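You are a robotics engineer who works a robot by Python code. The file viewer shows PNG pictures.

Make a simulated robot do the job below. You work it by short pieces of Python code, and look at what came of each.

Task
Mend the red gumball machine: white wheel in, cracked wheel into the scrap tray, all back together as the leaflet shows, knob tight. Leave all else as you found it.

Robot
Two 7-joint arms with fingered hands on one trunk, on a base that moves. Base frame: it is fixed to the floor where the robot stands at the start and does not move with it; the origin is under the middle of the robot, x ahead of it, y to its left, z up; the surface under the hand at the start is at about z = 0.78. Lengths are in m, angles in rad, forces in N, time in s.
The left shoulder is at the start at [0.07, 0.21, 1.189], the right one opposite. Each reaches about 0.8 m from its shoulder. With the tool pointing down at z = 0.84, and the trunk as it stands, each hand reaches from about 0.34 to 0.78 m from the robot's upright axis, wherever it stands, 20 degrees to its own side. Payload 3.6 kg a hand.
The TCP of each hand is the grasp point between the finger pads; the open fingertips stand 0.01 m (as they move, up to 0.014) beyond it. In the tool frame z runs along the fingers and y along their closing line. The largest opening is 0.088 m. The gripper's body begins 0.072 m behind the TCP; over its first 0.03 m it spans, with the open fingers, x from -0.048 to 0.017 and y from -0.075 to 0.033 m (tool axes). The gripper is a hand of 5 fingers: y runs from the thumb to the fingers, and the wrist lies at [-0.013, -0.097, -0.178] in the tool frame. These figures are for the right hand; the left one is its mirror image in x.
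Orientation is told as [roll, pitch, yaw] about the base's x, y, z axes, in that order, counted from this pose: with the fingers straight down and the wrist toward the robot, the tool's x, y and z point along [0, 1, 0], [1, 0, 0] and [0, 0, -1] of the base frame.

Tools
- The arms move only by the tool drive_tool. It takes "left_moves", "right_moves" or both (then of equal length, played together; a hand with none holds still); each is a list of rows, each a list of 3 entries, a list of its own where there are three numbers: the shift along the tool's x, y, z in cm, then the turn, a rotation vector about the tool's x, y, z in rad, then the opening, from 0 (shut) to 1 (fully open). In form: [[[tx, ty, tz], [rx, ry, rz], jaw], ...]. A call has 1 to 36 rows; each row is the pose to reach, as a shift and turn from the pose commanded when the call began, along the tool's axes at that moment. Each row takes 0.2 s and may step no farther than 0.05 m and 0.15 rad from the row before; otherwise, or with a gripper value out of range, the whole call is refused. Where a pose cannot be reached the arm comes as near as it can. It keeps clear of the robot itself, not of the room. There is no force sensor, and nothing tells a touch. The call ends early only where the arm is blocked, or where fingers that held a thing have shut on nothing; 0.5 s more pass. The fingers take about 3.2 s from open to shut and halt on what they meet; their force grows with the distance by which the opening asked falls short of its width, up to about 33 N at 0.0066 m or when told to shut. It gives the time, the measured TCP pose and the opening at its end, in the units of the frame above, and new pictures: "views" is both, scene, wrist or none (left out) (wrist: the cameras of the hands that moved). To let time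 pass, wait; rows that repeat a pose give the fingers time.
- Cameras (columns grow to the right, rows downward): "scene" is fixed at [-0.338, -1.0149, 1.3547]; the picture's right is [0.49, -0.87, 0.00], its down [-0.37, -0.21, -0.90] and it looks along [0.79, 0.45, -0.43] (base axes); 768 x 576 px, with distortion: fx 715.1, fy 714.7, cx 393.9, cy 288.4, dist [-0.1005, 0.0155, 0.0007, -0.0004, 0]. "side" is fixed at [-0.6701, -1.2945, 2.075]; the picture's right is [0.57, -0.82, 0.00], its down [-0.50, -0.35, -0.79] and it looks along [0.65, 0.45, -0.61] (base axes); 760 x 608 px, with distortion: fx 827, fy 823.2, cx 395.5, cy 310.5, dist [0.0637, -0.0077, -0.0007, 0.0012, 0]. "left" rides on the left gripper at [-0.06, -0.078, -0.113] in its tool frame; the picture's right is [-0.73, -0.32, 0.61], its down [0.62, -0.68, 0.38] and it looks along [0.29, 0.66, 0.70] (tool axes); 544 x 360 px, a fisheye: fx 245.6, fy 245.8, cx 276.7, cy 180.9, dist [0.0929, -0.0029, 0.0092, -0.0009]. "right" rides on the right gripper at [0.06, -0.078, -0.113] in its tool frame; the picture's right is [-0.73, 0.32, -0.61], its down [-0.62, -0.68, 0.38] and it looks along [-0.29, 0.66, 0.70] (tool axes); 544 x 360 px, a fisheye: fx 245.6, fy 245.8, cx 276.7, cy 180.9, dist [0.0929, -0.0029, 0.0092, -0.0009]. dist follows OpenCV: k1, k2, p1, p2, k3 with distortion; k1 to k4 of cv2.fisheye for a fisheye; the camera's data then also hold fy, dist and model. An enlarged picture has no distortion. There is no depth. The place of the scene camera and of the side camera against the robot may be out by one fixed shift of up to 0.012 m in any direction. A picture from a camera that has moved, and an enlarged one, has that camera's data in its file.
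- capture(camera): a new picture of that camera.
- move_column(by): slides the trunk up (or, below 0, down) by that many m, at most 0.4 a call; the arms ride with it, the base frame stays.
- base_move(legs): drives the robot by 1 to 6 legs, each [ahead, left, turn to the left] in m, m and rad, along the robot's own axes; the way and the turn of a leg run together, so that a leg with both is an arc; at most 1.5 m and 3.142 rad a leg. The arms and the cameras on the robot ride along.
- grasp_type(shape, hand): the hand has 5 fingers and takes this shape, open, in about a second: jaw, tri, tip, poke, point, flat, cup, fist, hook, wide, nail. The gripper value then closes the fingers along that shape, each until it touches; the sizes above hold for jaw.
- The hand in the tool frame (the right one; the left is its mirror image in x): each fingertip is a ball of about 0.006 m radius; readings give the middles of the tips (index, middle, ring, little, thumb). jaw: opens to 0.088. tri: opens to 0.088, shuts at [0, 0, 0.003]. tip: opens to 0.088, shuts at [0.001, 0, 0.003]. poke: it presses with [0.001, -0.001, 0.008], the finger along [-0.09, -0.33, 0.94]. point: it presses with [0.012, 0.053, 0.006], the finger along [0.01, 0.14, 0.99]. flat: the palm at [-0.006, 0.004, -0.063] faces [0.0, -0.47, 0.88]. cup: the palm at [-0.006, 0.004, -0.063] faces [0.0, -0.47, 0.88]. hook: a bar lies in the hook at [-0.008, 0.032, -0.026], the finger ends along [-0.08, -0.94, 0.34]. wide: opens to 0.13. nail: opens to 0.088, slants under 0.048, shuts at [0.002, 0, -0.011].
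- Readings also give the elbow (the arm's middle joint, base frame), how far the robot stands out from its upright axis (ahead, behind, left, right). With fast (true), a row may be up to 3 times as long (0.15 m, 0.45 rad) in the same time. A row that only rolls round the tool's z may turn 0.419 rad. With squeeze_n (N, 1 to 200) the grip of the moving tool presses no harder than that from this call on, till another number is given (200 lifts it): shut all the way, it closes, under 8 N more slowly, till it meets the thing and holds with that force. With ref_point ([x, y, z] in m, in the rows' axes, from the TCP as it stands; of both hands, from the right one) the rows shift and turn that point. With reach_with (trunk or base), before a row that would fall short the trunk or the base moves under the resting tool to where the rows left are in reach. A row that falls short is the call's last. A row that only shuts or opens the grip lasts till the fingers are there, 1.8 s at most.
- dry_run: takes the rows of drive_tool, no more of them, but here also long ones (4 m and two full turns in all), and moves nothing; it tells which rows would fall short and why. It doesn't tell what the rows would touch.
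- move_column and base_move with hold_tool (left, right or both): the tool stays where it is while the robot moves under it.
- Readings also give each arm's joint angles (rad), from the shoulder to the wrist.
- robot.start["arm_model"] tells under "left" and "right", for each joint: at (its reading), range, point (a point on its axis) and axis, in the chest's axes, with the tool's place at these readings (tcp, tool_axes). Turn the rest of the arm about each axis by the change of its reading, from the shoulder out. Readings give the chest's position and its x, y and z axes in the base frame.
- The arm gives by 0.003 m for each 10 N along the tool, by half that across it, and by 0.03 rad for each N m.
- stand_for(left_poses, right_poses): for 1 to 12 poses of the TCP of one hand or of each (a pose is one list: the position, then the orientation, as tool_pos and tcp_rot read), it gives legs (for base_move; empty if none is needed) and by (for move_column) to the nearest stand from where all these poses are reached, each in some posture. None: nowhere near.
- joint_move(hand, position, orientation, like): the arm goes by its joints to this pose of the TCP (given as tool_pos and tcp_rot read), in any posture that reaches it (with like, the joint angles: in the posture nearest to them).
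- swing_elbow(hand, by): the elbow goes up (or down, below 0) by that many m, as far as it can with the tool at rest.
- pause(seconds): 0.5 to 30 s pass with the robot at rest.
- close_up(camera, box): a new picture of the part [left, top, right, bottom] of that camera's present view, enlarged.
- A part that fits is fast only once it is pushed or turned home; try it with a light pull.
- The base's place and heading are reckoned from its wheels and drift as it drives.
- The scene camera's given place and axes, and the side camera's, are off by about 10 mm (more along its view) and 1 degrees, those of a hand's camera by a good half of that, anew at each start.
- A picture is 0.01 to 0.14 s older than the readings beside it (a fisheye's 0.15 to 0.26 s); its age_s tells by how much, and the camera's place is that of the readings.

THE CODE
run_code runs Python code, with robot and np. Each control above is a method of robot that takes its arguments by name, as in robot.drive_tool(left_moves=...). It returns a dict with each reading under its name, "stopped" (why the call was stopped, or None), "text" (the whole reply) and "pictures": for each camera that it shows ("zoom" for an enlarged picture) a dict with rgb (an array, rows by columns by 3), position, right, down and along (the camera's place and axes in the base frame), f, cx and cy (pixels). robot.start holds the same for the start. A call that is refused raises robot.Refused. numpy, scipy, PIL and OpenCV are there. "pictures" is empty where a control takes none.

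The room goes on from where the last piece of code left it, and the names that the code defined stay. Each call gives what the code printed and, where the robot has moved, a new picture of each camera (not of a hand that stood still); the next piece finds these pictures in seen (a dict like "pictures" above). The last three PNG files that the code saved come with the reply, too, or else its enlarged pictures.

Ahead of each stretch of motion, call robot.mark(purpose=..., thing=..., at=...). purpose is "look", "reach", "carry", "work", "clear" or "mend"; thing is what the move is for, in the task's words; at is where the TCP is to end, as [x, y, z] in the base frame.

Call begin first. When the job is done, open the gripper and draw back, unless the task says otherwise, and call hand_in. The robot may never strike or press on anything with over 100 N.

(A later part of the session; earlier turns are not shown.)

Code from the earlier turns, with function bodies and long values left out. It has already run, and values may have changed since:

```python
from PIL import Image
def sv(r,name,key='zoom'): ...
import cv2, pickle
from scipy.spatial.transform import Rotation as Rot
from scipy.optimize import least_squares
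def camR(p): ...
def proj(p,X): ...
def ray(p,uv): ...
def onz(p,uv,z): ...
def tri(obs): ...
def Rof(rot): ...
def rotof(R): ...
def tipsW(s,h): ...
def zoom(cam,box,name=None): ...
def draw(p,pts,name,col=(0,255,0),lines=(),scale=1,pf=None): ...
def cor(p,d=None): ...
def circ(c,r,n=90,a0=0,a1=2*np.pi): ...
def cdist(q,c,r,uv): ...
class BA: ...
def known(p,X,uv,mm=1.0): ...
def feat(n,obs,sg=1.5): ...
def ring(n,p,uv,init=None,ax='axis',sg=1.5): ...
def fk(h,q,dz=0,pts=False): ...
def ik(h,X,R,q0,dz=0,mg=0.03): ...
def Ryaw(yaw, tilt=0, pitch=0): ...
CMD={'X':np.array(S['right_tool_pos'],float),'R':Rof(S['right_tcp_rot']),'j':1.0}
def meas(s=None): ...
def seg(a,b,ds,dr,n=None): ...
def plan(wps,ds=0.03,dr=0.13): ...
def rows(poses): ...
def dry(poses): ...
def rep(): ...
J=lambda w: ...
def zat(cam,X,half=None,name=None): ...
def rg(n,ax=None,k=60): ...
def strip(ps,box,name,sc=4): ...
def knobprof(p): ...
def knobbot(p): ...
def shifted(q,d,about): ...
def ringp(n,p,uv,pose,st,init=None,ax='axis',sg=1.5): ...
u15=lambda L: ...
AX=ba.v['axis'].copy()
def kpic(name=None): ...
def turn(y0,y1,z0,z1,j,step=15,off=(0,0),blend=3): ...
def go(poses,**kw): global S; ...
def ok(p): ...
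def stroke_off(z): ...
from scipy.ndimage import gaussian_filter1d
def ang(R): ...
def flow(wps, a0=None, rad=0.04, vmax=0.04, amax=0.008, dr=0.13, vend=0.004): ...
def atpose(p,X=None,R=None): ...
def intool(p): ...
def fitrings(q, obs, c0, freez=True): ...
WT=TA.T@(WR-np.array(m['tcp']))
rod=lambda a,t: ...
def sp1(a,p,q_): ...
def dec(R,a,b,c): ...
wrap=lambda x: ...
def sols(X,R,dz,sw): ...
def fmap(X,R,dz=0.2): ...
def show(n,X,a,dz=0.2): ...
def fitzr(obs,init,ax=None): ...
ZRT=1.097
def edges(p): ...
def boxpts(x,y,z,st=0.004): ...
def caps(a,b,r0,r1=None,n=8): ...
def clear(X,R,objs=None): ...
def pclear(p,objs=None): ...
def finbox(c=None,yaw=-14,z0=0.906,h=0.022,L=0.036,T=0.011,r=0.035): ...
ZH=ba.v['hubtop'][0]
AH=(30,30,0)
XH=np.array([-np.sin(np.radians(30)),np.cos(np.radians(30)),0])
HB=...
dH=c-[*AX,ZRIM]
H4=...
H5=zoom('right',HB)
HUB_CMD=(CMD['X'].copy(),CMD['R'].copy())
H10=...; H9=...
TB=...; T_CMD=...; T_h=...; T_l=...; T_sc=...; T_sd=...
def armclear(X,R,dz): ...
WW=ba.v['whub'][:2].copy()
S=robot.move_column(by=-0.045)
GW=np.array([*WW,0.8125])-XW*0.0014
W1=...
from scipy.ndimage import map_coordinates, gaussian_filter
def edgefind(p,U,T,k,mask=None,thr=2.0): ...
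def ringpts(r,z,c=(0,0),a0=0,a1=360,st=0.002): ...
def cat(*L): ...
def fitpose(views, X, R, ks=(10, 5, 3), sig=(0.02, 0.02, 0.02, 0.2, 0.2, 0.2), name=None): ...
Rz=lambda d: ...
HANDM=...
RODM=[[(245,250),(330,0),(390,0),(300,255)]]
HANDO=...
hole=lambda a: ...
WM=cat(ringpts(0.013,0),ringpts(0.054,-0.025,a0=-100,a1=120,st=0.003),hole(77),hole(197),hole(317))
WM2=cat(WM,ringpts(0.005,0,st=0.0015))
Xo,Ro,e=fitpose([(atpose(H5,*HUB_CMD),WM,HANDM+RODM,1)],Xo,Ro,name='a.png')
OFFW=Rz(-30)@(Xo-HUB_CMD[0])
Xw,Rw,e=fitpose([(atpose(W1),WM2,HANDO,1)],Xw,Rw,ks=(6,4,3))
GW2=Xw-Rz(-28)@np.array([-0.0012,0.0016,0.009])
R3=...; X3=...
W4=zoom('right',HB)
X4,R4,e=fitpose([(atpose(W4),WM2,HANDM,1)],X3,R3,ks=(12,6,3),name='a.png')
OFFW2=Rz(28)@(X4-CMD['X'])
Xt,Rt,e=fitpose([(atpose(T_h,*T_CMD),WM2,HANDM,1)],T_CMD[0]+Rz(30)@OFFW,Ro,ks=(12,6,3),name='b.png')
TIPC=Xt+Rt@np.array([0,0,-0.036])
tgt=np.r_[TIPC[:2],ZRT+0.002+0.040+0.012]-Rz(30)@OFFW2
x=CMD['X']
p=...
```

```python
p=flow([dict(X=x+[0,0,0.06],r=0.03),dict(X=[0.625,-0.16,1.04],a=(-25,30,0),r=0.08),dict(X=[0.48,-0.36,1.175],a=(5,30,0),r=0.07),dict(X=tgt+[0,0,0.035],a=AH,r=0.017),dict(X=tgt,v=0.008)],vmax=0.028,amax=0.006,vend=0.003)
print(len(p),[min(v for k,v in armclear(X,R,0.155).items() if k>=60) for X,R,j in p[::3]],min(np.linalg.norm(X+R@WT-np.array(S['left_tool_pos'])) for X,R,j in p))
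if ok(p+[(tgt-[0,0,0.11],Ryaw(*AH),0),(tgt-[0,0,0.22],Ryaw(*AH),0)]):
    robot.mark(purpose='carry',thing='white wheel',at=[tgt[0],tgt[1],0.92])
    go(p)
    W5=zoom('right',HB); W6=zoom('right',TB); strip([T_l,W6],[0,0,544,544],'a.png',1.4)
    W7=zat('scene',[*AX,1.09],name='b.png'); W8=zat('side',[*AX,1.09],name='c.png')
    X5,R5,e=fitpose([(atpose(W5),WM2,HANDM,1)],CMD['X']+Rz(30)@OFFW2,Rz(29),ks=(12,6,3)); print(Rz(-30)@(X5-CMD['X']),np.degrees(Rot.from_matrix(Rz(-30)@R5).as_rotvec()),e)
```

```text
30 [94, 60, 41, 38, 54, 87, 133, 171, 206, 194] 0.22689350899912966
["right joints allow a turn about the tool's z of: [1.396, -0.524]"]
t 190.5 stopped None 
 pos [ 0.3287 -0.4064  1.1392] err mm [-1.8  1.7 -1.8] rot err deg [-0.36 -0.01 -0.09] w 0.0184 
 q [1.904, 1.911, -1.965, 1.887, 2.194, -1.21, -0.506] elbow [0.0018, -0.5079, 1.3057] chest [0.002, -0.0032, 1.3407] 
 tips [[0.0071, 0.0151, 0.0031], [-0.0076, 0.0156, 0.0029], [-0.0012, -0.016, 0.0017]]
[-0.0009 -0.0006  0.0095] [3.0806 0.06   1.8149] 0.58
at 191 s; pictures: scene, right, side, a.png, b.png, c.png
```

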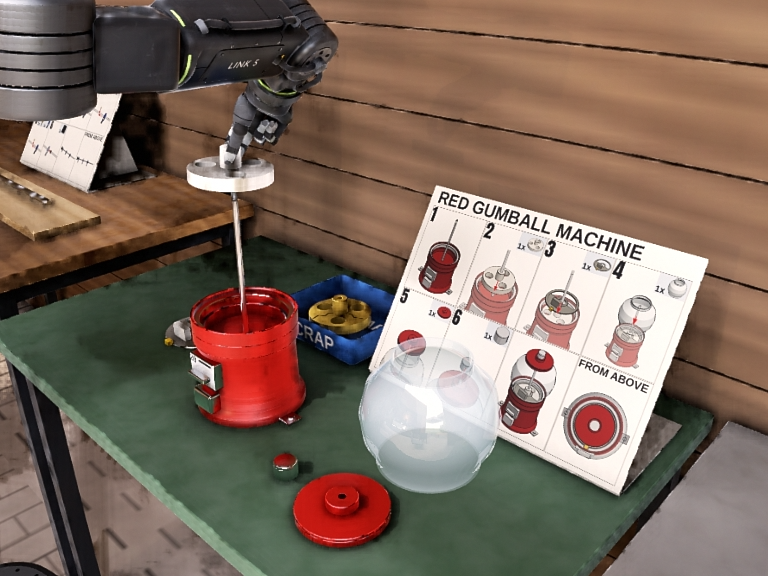

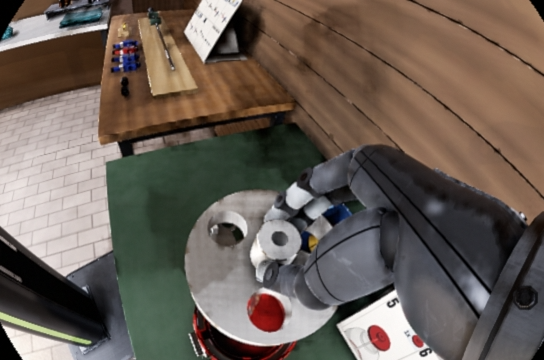

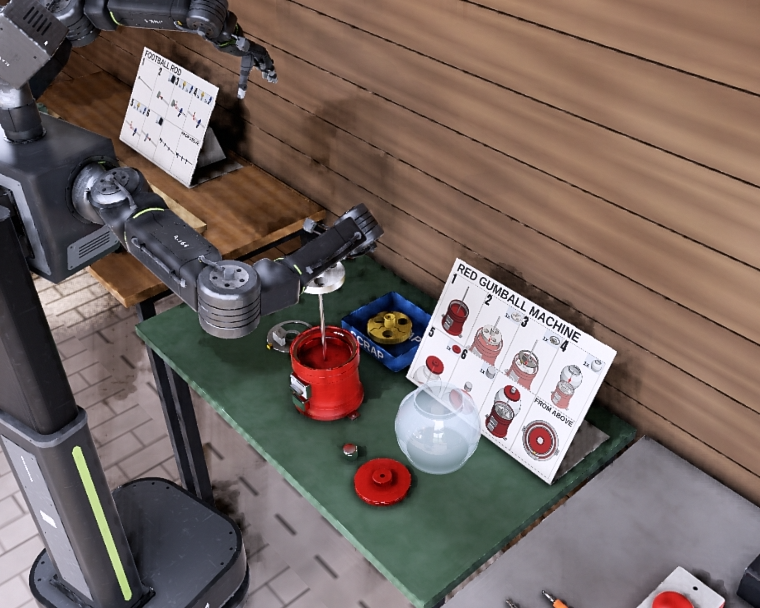

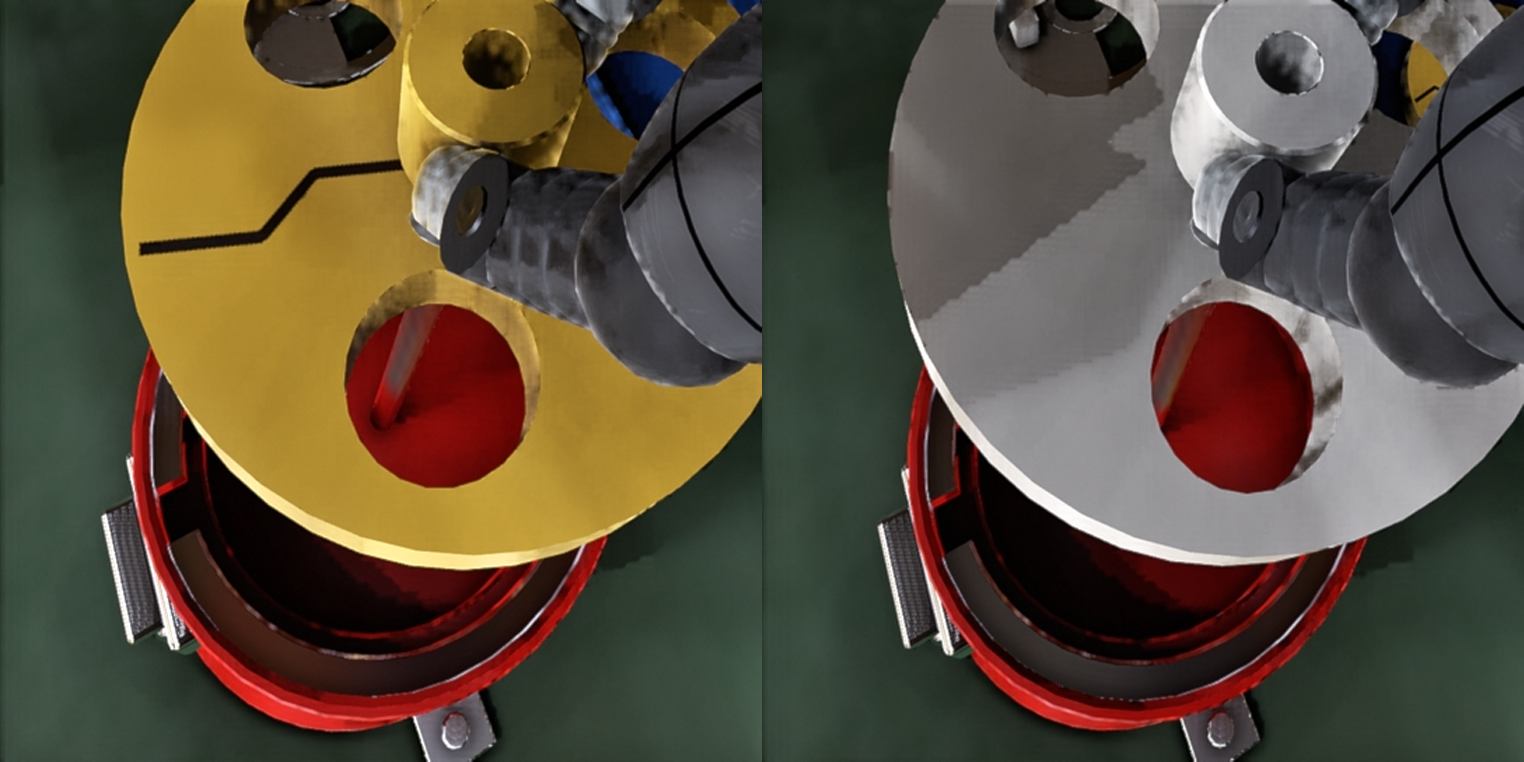

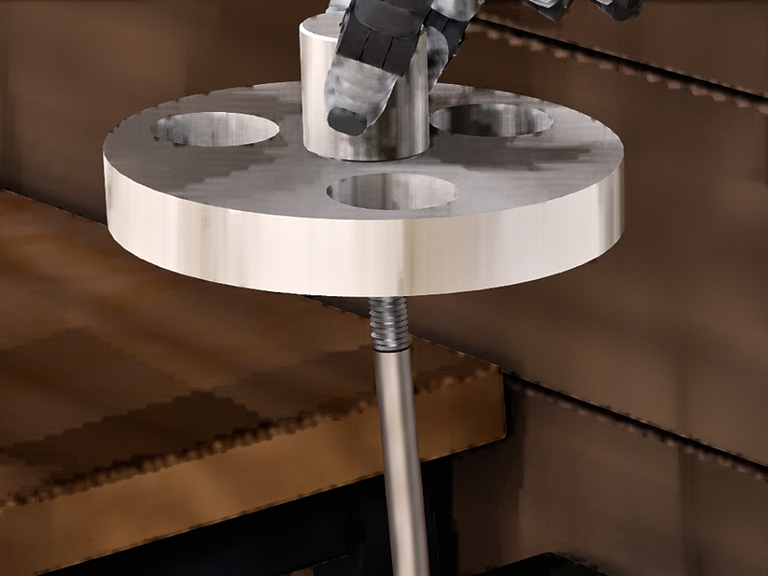

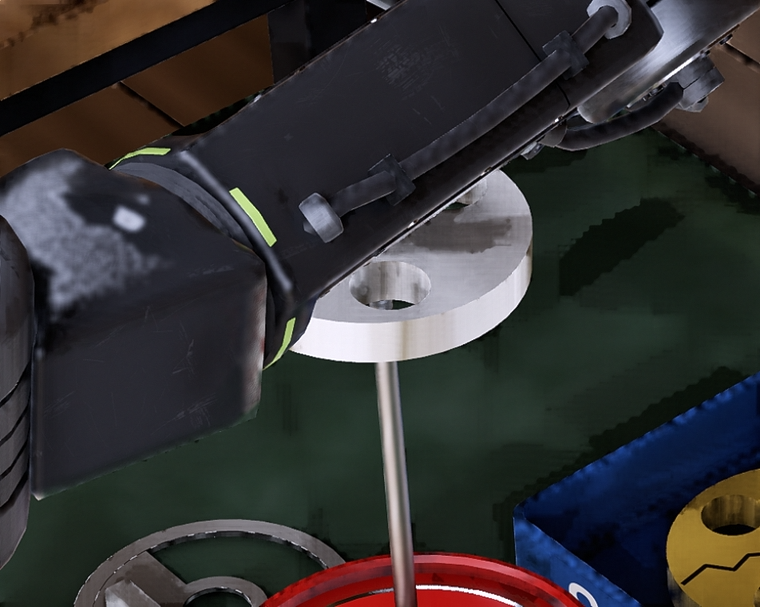

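```python
WF=cat(ringpts(0.054,-0.025,st=0.003),ringpts(0.054,-0.040,a0=192-80,a1=192+80,st=0.003),hole(77),hole(197),hole(317))
def rect(x0,y0,x1,y1): return [(x0,y0),(x1,y0),(x1,y1),(x0,y1)]
def wfix(psc,psd,z,msd,name=None,yaw=30):
    u=proj(cor(psc),[*AX,z-0.025])[0]; v=proj(cor(psd),[*AX,z-0.025])[0]
    X,R,e=fitpose([(cor(psc),WF,[rect(u[0]-90,0,u[0]+75,u[1]+5)],1),(cor(psd),WF,[rect(v[0]-55,0,v[0]+85,v[1]+5)]+msd,1)],[*AX,z],Rz(yaw),ks=(22,12,6,3,2),name=name)
    print('bore bottom-axis mm',np.round((X+R@[0,0,-0.04]-[*AX,ZRT])*1000,1),'top',np.round((X[:2]-AX)*1000,1),'tilt',np.round(np.degrees(Rot.from_matrix(Rz(-30)@R).as_rotvec()),2),e); return X,R
wfix(H9,H10,1.092,[],yaw=26); wfix(T_sc,T_sd,1.131,[],'a.png',yaw=25)
MSD=[[(0,0),(760,0),(760,60),(500,178),(320,310),(300,360),(0,500)]]
Xf,Rf=wfix(W7,W8,1.149,MSD,'b.png',yaw=32)
print('hand cam: bore bottom (aim frame)',X5+R5@[0,0,-0.04],'reading frame',X5+R5@[0,0,-0.04]+cor(W5)['position']-atpose(W5)['position'],' template',TIPC+cor(T_h)['position']-atpose(T_h,*T_CMD)['position'])
```

```text
bore bottom-axis mm [ -1.1   0.1 -47.2] top [-1.4  0.1] tilt [-0.19 -0.42 -2.3 ] 0.76
bore bottom-axis mm [-1.7 -0.6 -6.1] top [-2.8  1.4] tilt [-3.3  -0.11 -5.98] 0.7
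bore bottom-axis mm [-1.3  1.9 10.7] top [-0.2 -0.1] tilt [ 3.24 -0.21  3.24] 0.59
hand cam: bore bottom (aim frame) [ 0.3288 -0.4073  1.1105] reading frame [ 0.3275 -0.4034  1.1096]  template [ 0.3247 -0.4067  1.0957]
at 191 s; pictures: a.png, b.png
```

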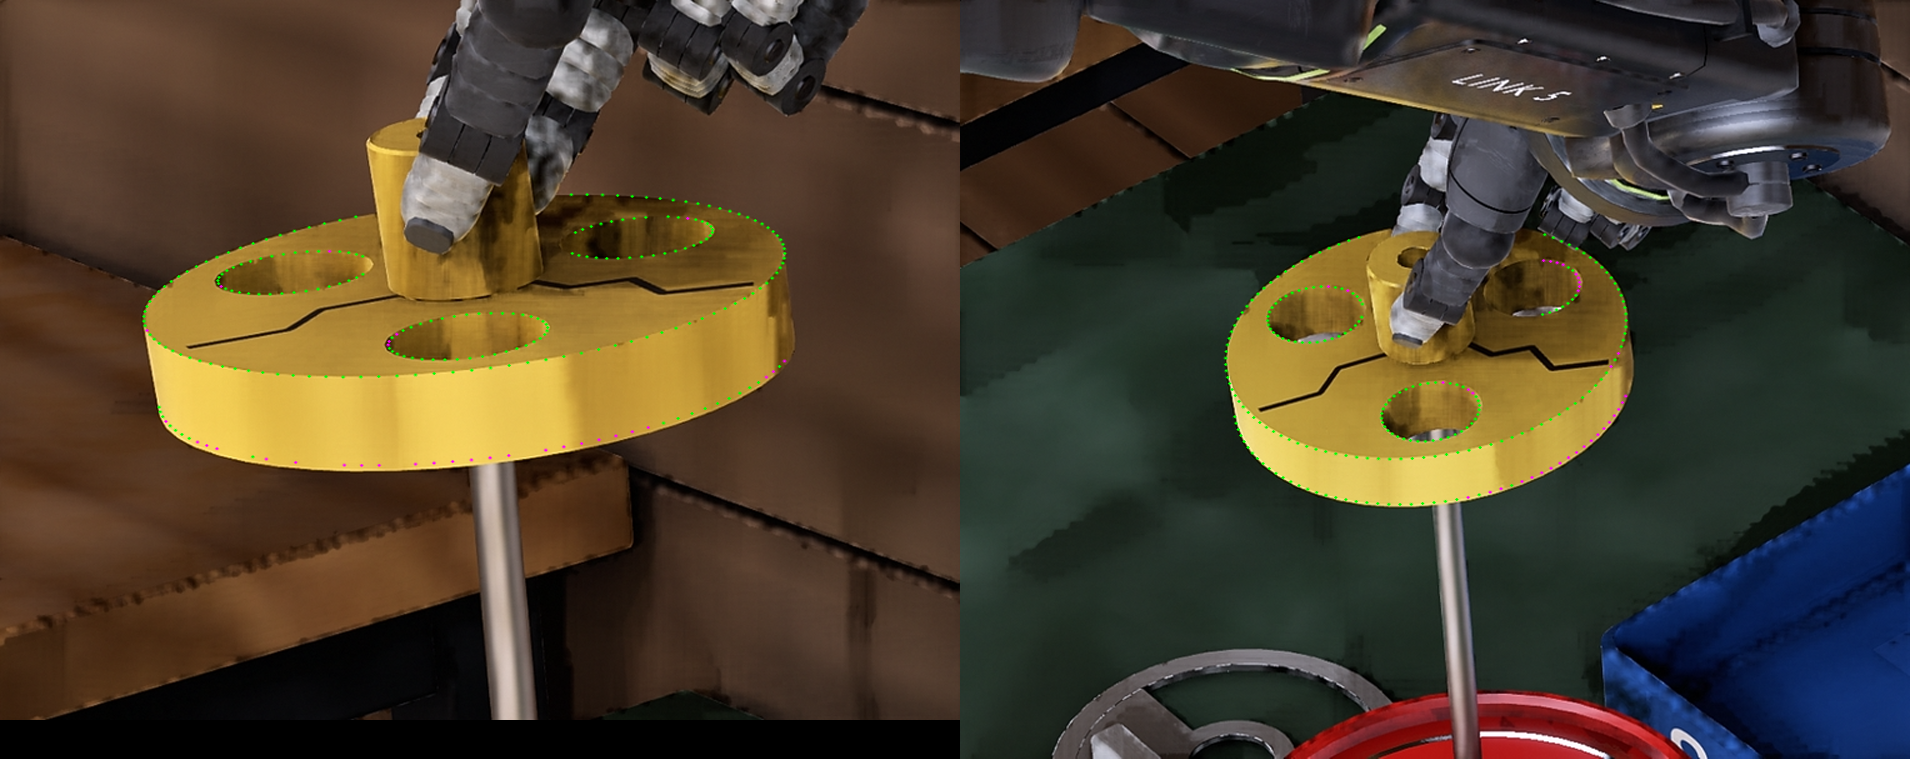

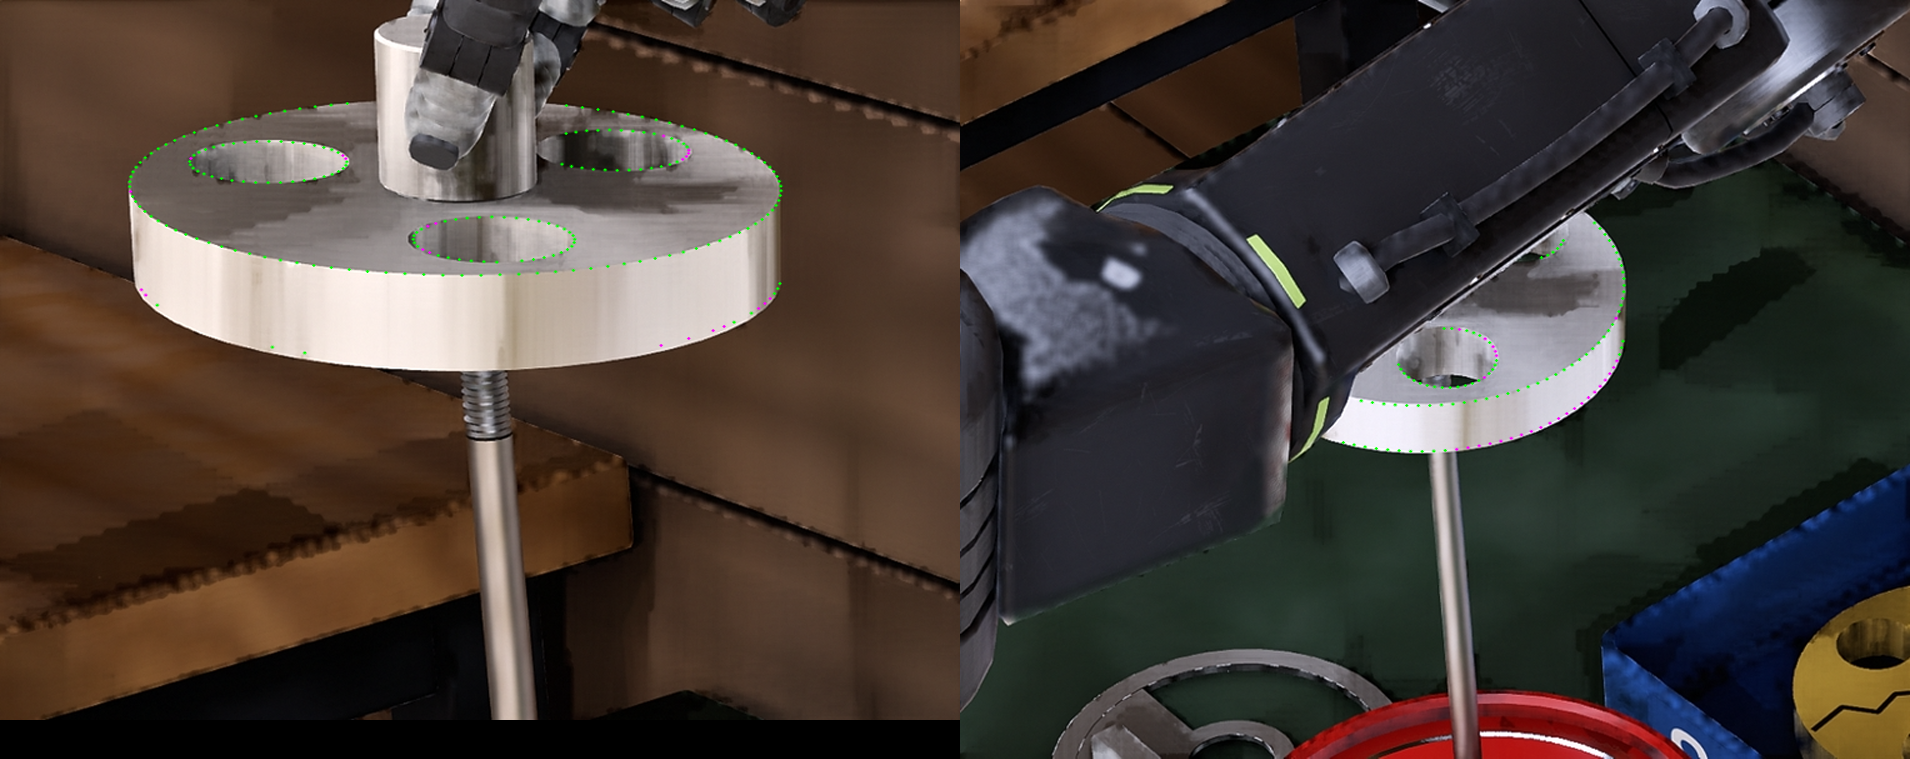

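```python
WF=cat(ringpts(0.054,-0.025,st=0.003),ringpts(0.054,-0.0405,a0=192-80,a1=192+80,st=0.003),hole(77),hole(197),hole(317))
RODM_=AX+np.array([-0.0009,-0.0009])
def correct(Xobj,Robj,piv_aim,piv_meas,target,gain=0.85):
    z=Robj[:,2]; rv=np.cross(z,[0,0,1.])*gain; Rm=Rot.from_rotvec(rv).as_matrix()
    return piv_aim+Rm@(CMD['X']-piv_aim)+(np.array(target)-piv_meas),Rm@CMD['R']
Xn,Rn=correct(Xf,Rf,X5+R5@[0,0,-0.04],Xf+Rf@[0,0,-0.04],[*RODM_,ZRT+0.004]); print(Xn-CMD['X'],ang(Rn))
p=plan([dict(X=Xn,R=Rn,n=4)])
if ok(p):
    go(p)
    W5=zoom('right',HB); W7=zat('scene',[*AX,1.09]); W8=zat('side',[*AX,1.09])
    Xf,Rf=wfix(W7,W8,1.141,MSD,'b.png',yaw=32)
    X5,R5,e=fitpose([(atpose(W5),WM2,HANDM,1)],CMD['X']+Rz(30)@OFFW2,Rz(31),ks=(12,6,3)); print(Rz(-30)@(X5-CMD['X']),np.degrees(Rot.from_matrix(Rz(-30)@R5).as_rotvec()),e)
```

```text
[-0.0003 -0.0015 -0.0066] [29.9463 27.2399 -0.1121]
["right joints allow a turn about the tool's z of: [1.396, -0.524]"]
t 191.9 stopped None 
 pos [ 0.3289 -0.408   1.1339] err mm [-1.2  1.6 -0.5] rot err deg [-0.19  0.04 -0.15] w 0.0173 
 q [1.894, 1.92, -1.965, 1.908, 2.155, -1.18, -0.515] elbow [-0.0037, -0.5067, 1.3072] chest [0.002, -0.0032, 1.3407] 
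 tips [[0.0071, 0.0151, 0.0031], [-0.0068, 0.015, 0.0031], [-0.0013, -0.0154, 0.0026]]
bore bottom-axis mm [-0.6 -0.8  4.6] top [-0.5 -1.2] tilt [ 0.62 -0.15  0.41] 0.68
[-0.001   0.0003  0.0096] [0.2707 0.1186 0.1398] 0.59
at 192 s; pictures: scene, right, side, b.png
```

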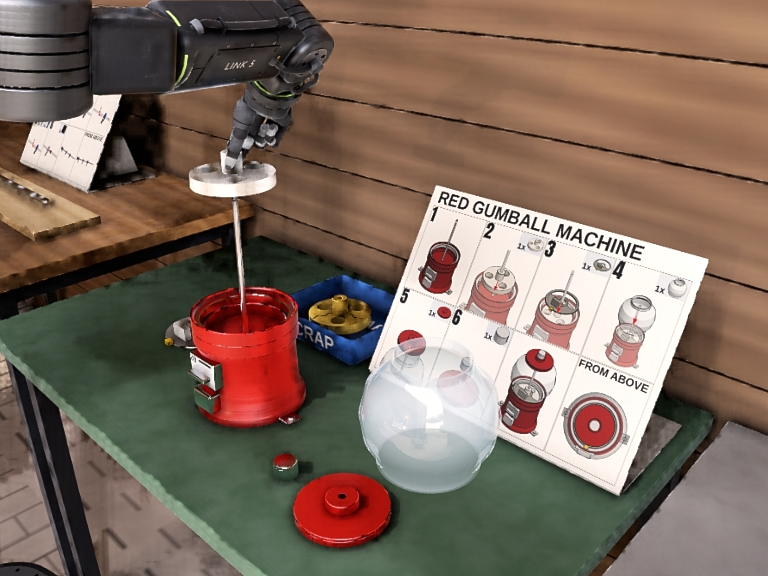

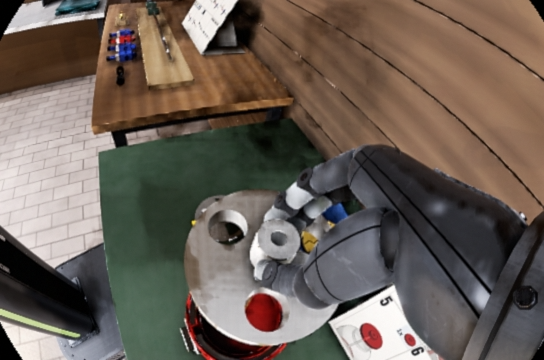

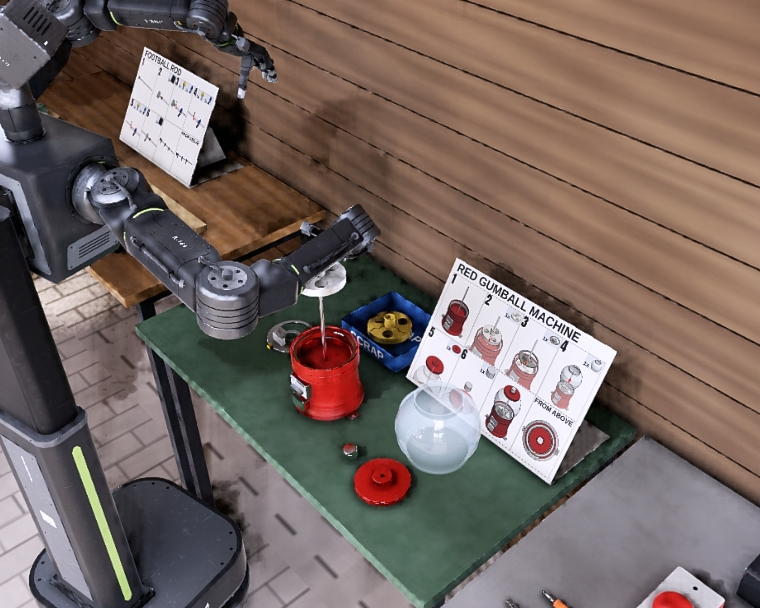

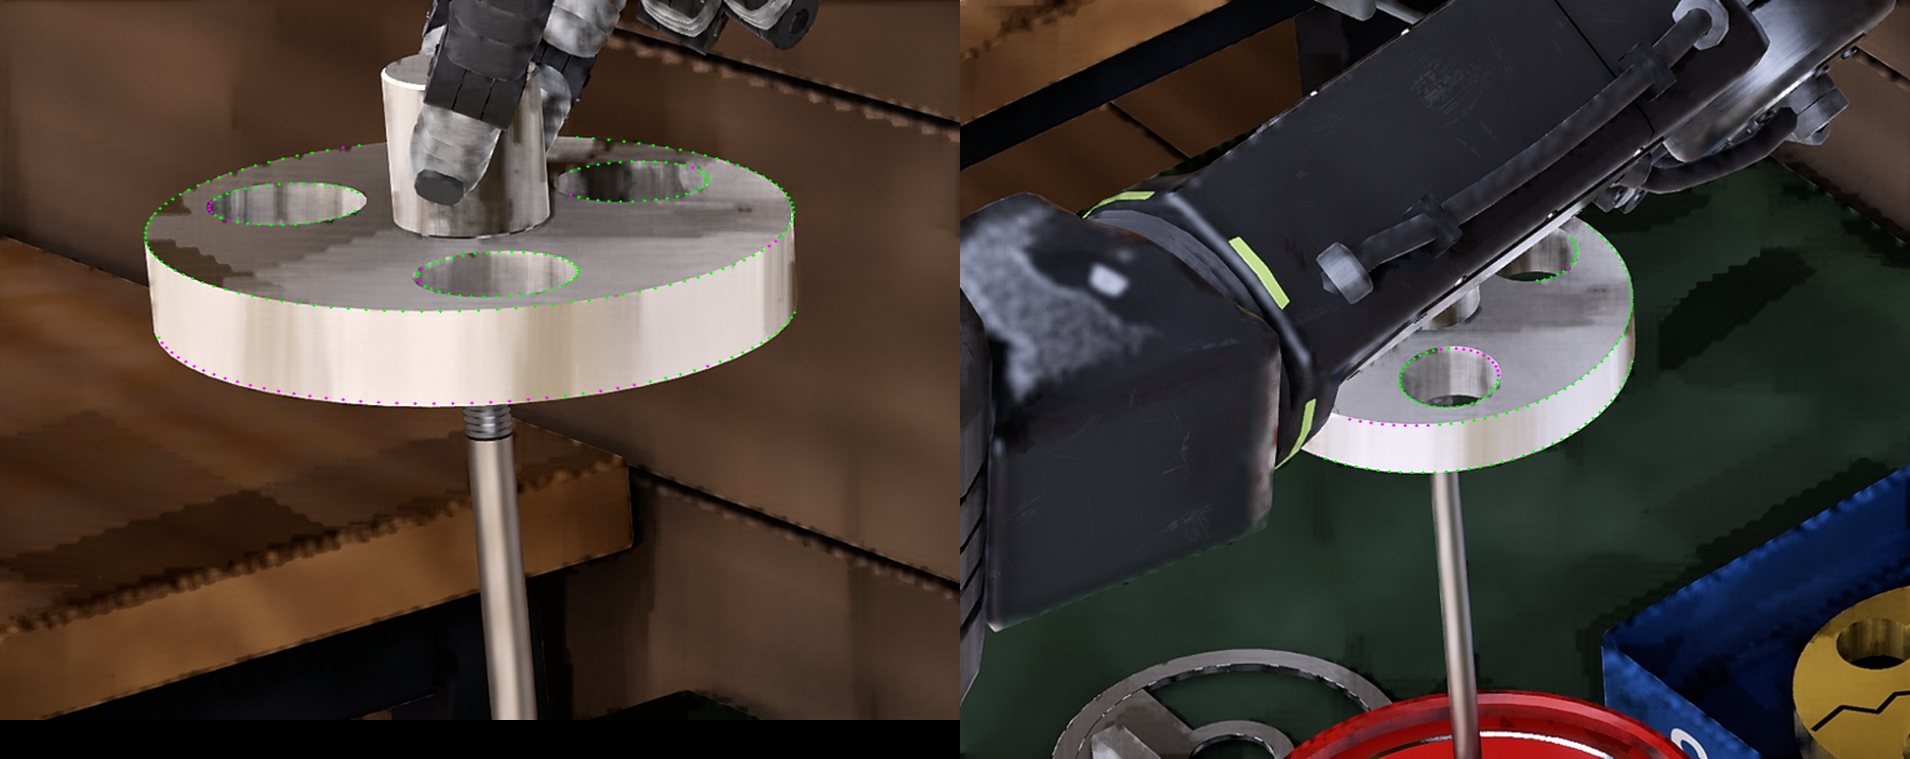

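```python
go(flow([dict(X=CMD['X']-[0,0,0.011])],vmax=0.003,vend=0.002))
W5=zoom('right',HB); W7=zat('scene',[*AX,1.09]); W8=zat('side',[*AX,1.09])
Xf,Rf=wfix(W7,W8,1.131,MSD,'b.png',yaw=31)
X5,R5,e=fitpose([(atpose(W5),WM2,HANDM,1)],CMD['X']+Rz(30)@OFFW2,Rz(31),ks=(12,6,3)); print(Rz(-30)@(X5-CMD['X']),np.degrees(Rot.from_matrix(Rz(-30)@R5).as_rotvec()),e)
```

```text
["right joints allow a turn about the tool's z of: [1.396, -0.524]"]
t 193.2 stopped None 
 pos [ 0.3282 -0.4064  1.1224] err mm [-1.9  3.2 -1. ] rot err deg [-0.19  0.04 -0.15] w 0.0176 
 q [1.883, 1.918, -1.991, 1.904, 2.157, -1.152, -0.539] elbow [-0.0037, -0.5067, 1.3072] chest [0.0019, -0.0032, 1.3407] 
 tips [[0.0071, 0.0151, 0.0031], [-0.0068, 0.015, 0.0031], [-0.0008, -0.0162, 0.0027]]
bore bottom-axis mm [-1.9 -0.4 -5.9] top [-1.4 -0.5] tilt [ 0.43  0.54 -0.7 ] 0.74
[-0.0008  0.0007  0.0098] [ 0.165   0.7963 -1.6782] 0.64
at 193 s; pictures: scene, right, side, b.png
```

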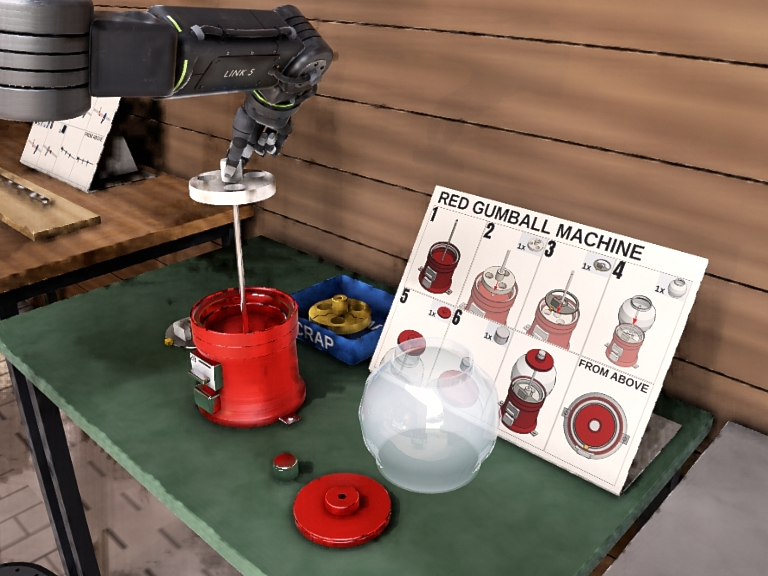

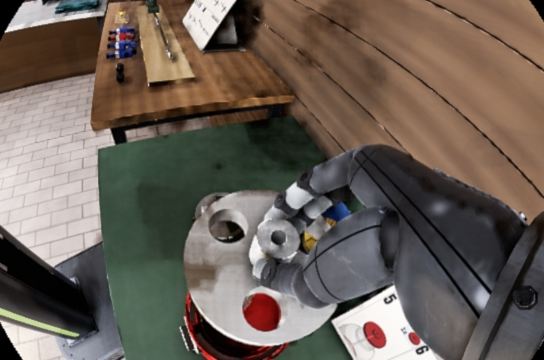

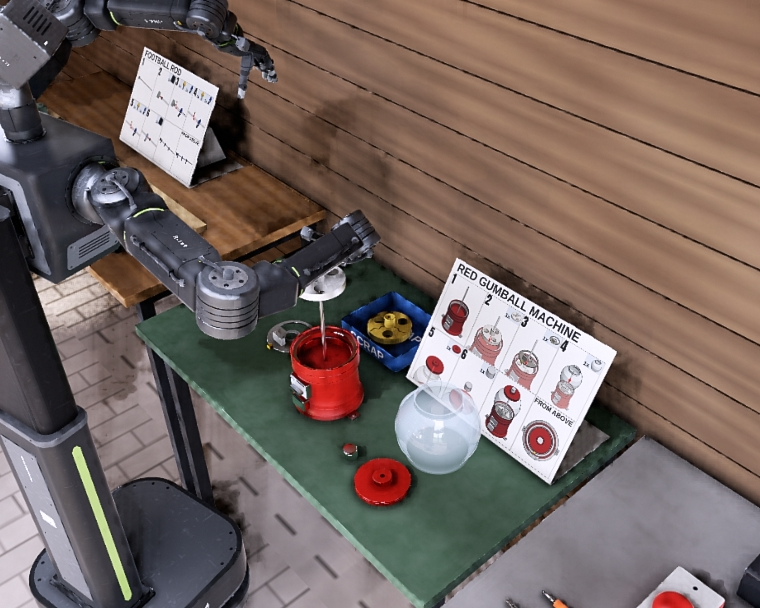

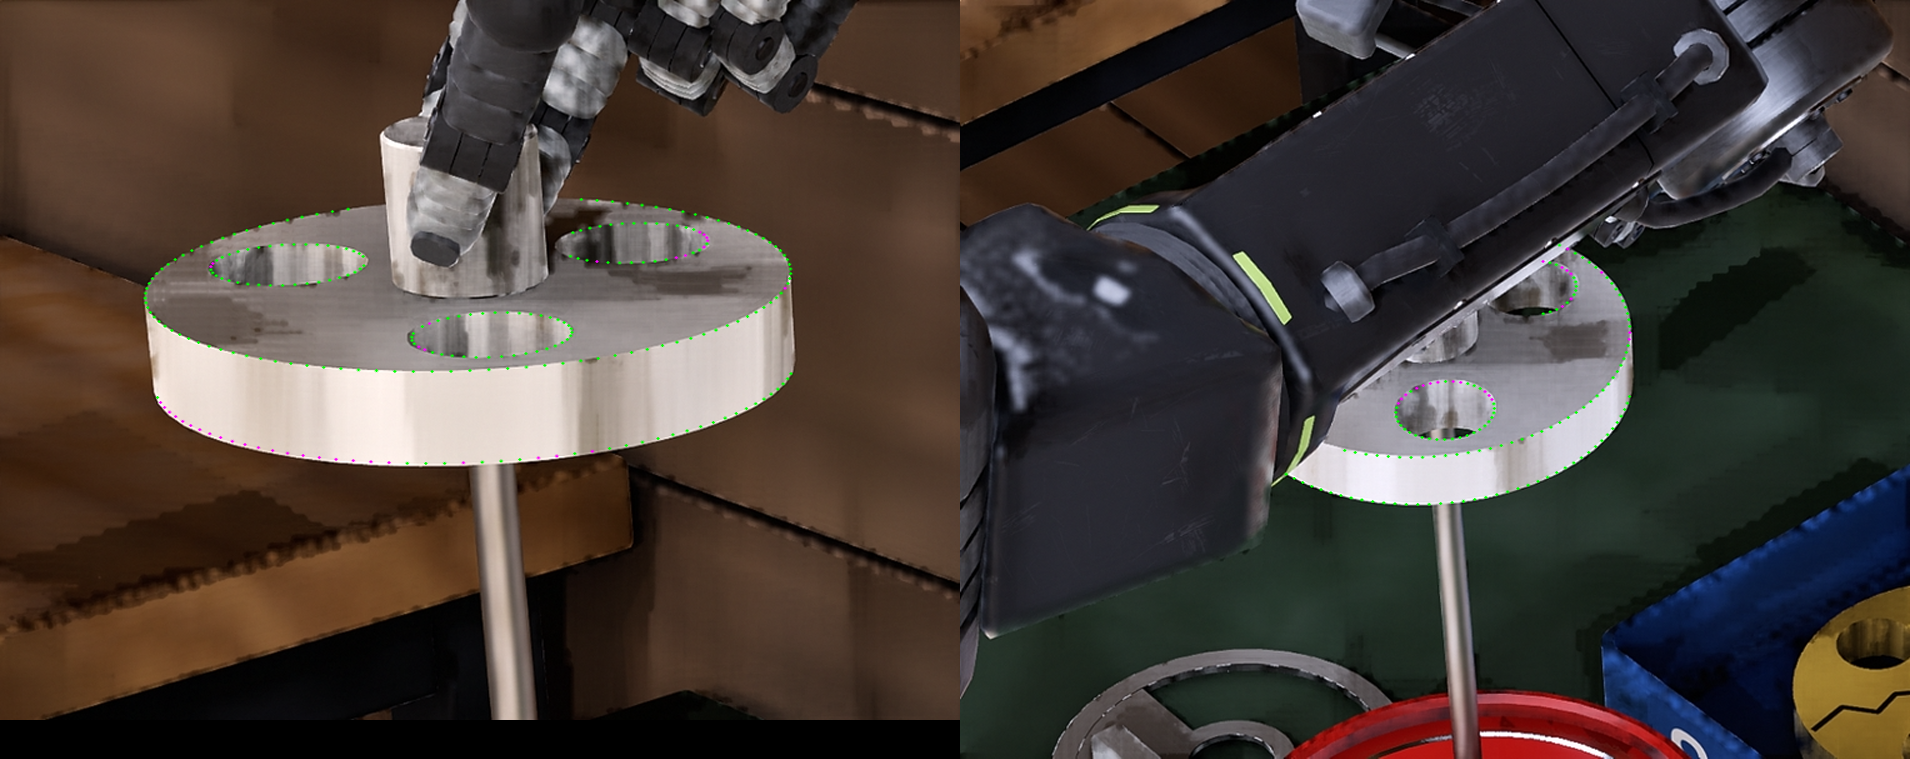

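```python
robot.mark(purpose='carry',thing='white wheel',at=[CMD['X'][0],CMD['X'][1],0.92])
def inhand(name=None):
    global W5,X5,R5
    W5=zoom('right',HB)
    X5,R5,e=fitpose([(atpose(W5),WM,HANDM+[[(245,250),(335,0),(410,0),(305,255)]],1)],CMD['X']+Rz(30)@OFFW2,Rz(29),ks=(12,6,3),name=name); o=Rz(-30)@(X5-CMD['X']); print('in hand',o,np.degrees(Rot.from_matrix(Rz(-30)@R5).as_rotvec()),e); return o
p=flow([dict(X=CMD['X']+[0.0005,-0.0002,-0.055])],vmax=0.008,amax=0.003)
assert ok(p); go(p); o=inhand('a.png')
if np.abs(o-[-0.001,0.0005,0.0097]).max()<0.0018:
    p=flow([dict(X=[CMD['X'][0]+0.0002,CMD['X'][1]+0.001,0.962])],vmax=0.012,amax=0.004)
    assert ok(p); go(p); o=inhand('b.png')
    W9=zat('scene',[*AX,0.95],name='c.png')
```

```text
["right joints allow a turn about the tool's z of: [1.571, -0.698]"]
t 195.1 stopped None 
 pos [ 0.3285 -0.4081  1.0663] err mm [-2.1  1.7 -2.1] rot err deg [-0.19  0.04 -0.15] w 0.0176 
 q [1.845, 1.868, -2.155, 1.845, 2.203, -1.0, -0.689] elbow [0.0111, -0.5112, 1.308] chest [0.0021, -0.0032, 1.3407] 
 tips [[0.0071, 0.0151, 0.0031], [-0.0068, 0.015, 0.0031], [0.0007, -0.0159, 0.0037]]
in hand [-0.0008  0.0005  0.0096] [ 0.4501  0.8717 -1.9523] 0.6
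["right joints allow a turn about the tool's z of: [0.349, -0.175]"]
t 198.0 stopped None 
 pos [ 0.3303 -0.4088  0.9591] err mm [-0.5 -0.  -2.9] rot err deg [-0.35 -0.12  0.14] w 0.0176 
 q [1.695, 1.593, -2.482, 1.632, 2.691, -0.684, -1.227] elbow [0.0804, -0.5203, 1.3217] chest [0.0014, -0.0026, 1.343] 
 tips [[0.0071, 0.0151, 0.0031], [-0.0068, 0.015, 0.0031], [0.0007, -0.0159, 0.0037]]
in hand [-0.0011  0.0009  0.0096] [ 0.0214  0.8322 -2.2942] 0.56
at 198 s; pictures: scene, right, side, a.png, b.png, c.png
```

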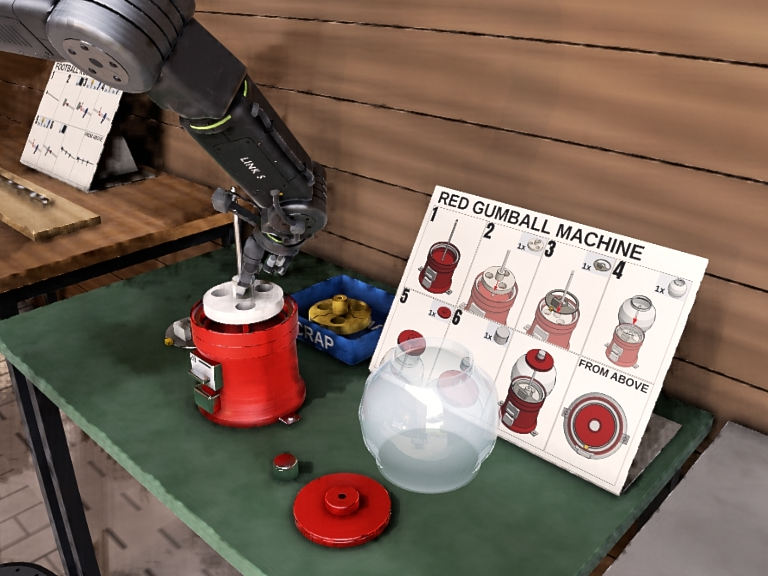

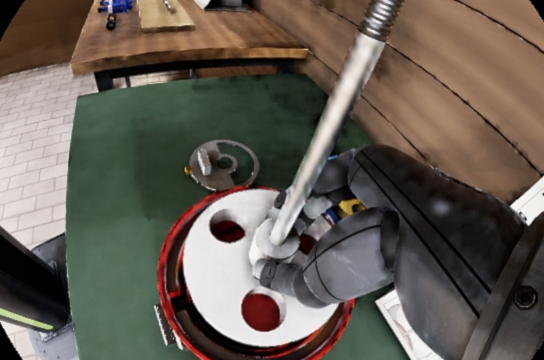

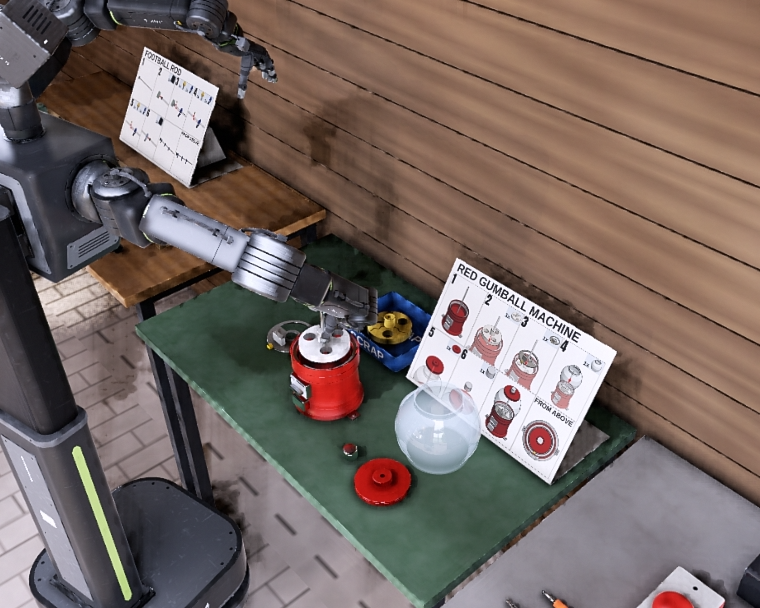

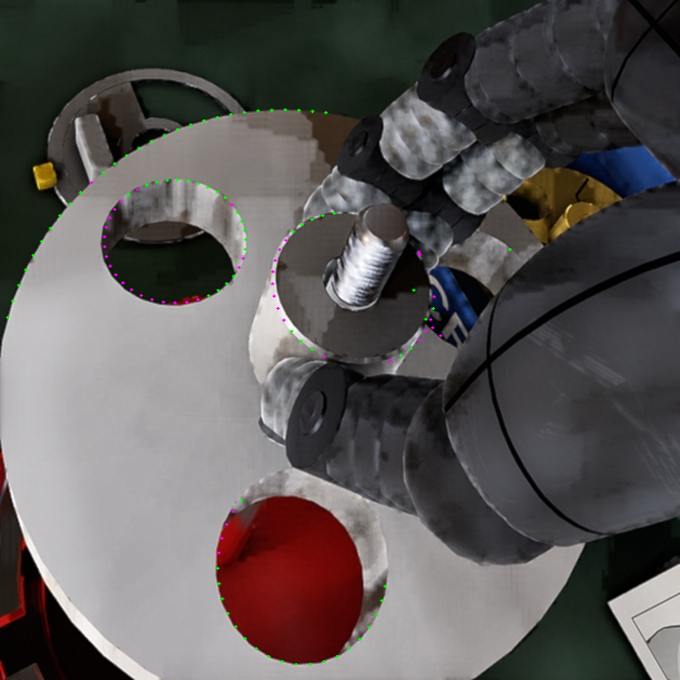

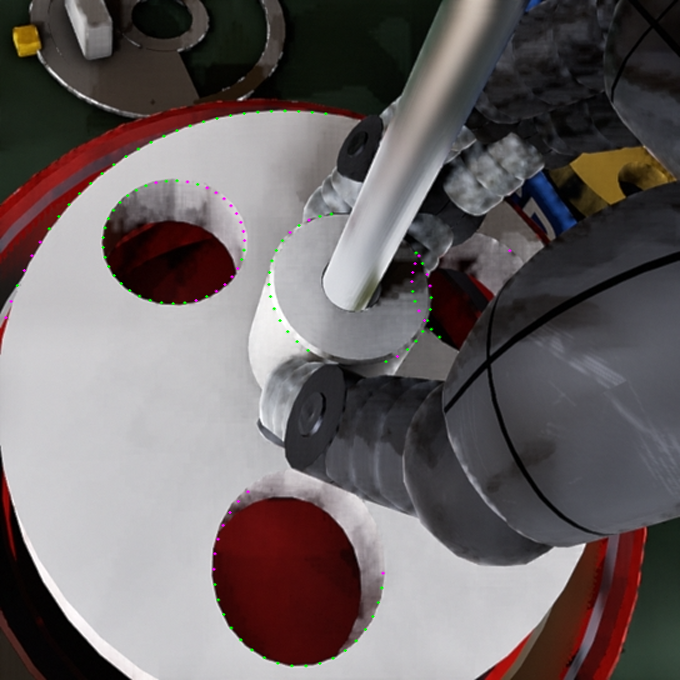

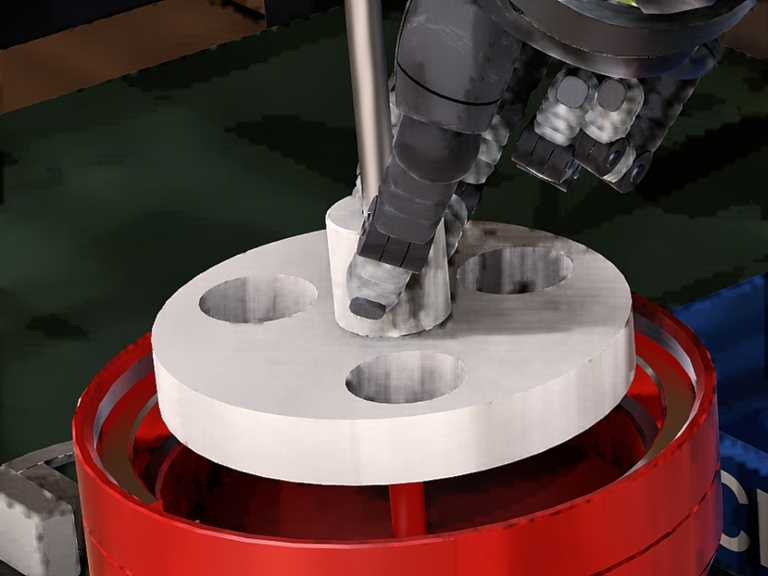

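```python
t=CMD['X']+XH*0.0008; t[2]=0.9185
p=flow([dict(X=t)],vmax=0.006,amax=0.003,vend=0.002)
assert ok(p); go(p); inhand('a.png')
W10=zat('scene',[*AX,0.95]); strip([H4,W10],[100,250,720,576],'b.png',1.25)
```

```text
["right joints allow a turn about the tool's z of: [0.349, -0.873]"]
t 200.1 stopped None 
 pos [ 0.3295 -0.4056  0.9183] err mm [-0.9  2.5 -0.2] rot err deg [-0.3  -0.22  0.14] w 0.0176 
 q [0.874, 1.48, -1.782, 1.513, 2.878, -0.654, -1.421] elbow [0.11, -0.5122, 1.303] chest [0.003, -0.0014, 1.3437] 
 tips [[0.0068, 0.0139, 0.0034], [-0.0068, 0.015, 0.0031], [-0.0001, -0.0157, 0.0017]]
in hand [-0.0013  0.0007  0.0101] [-0.0684  0.2326 -1.7457] 0.52
at 200 s; pictures: scene, right, side, a.png, b.png
```

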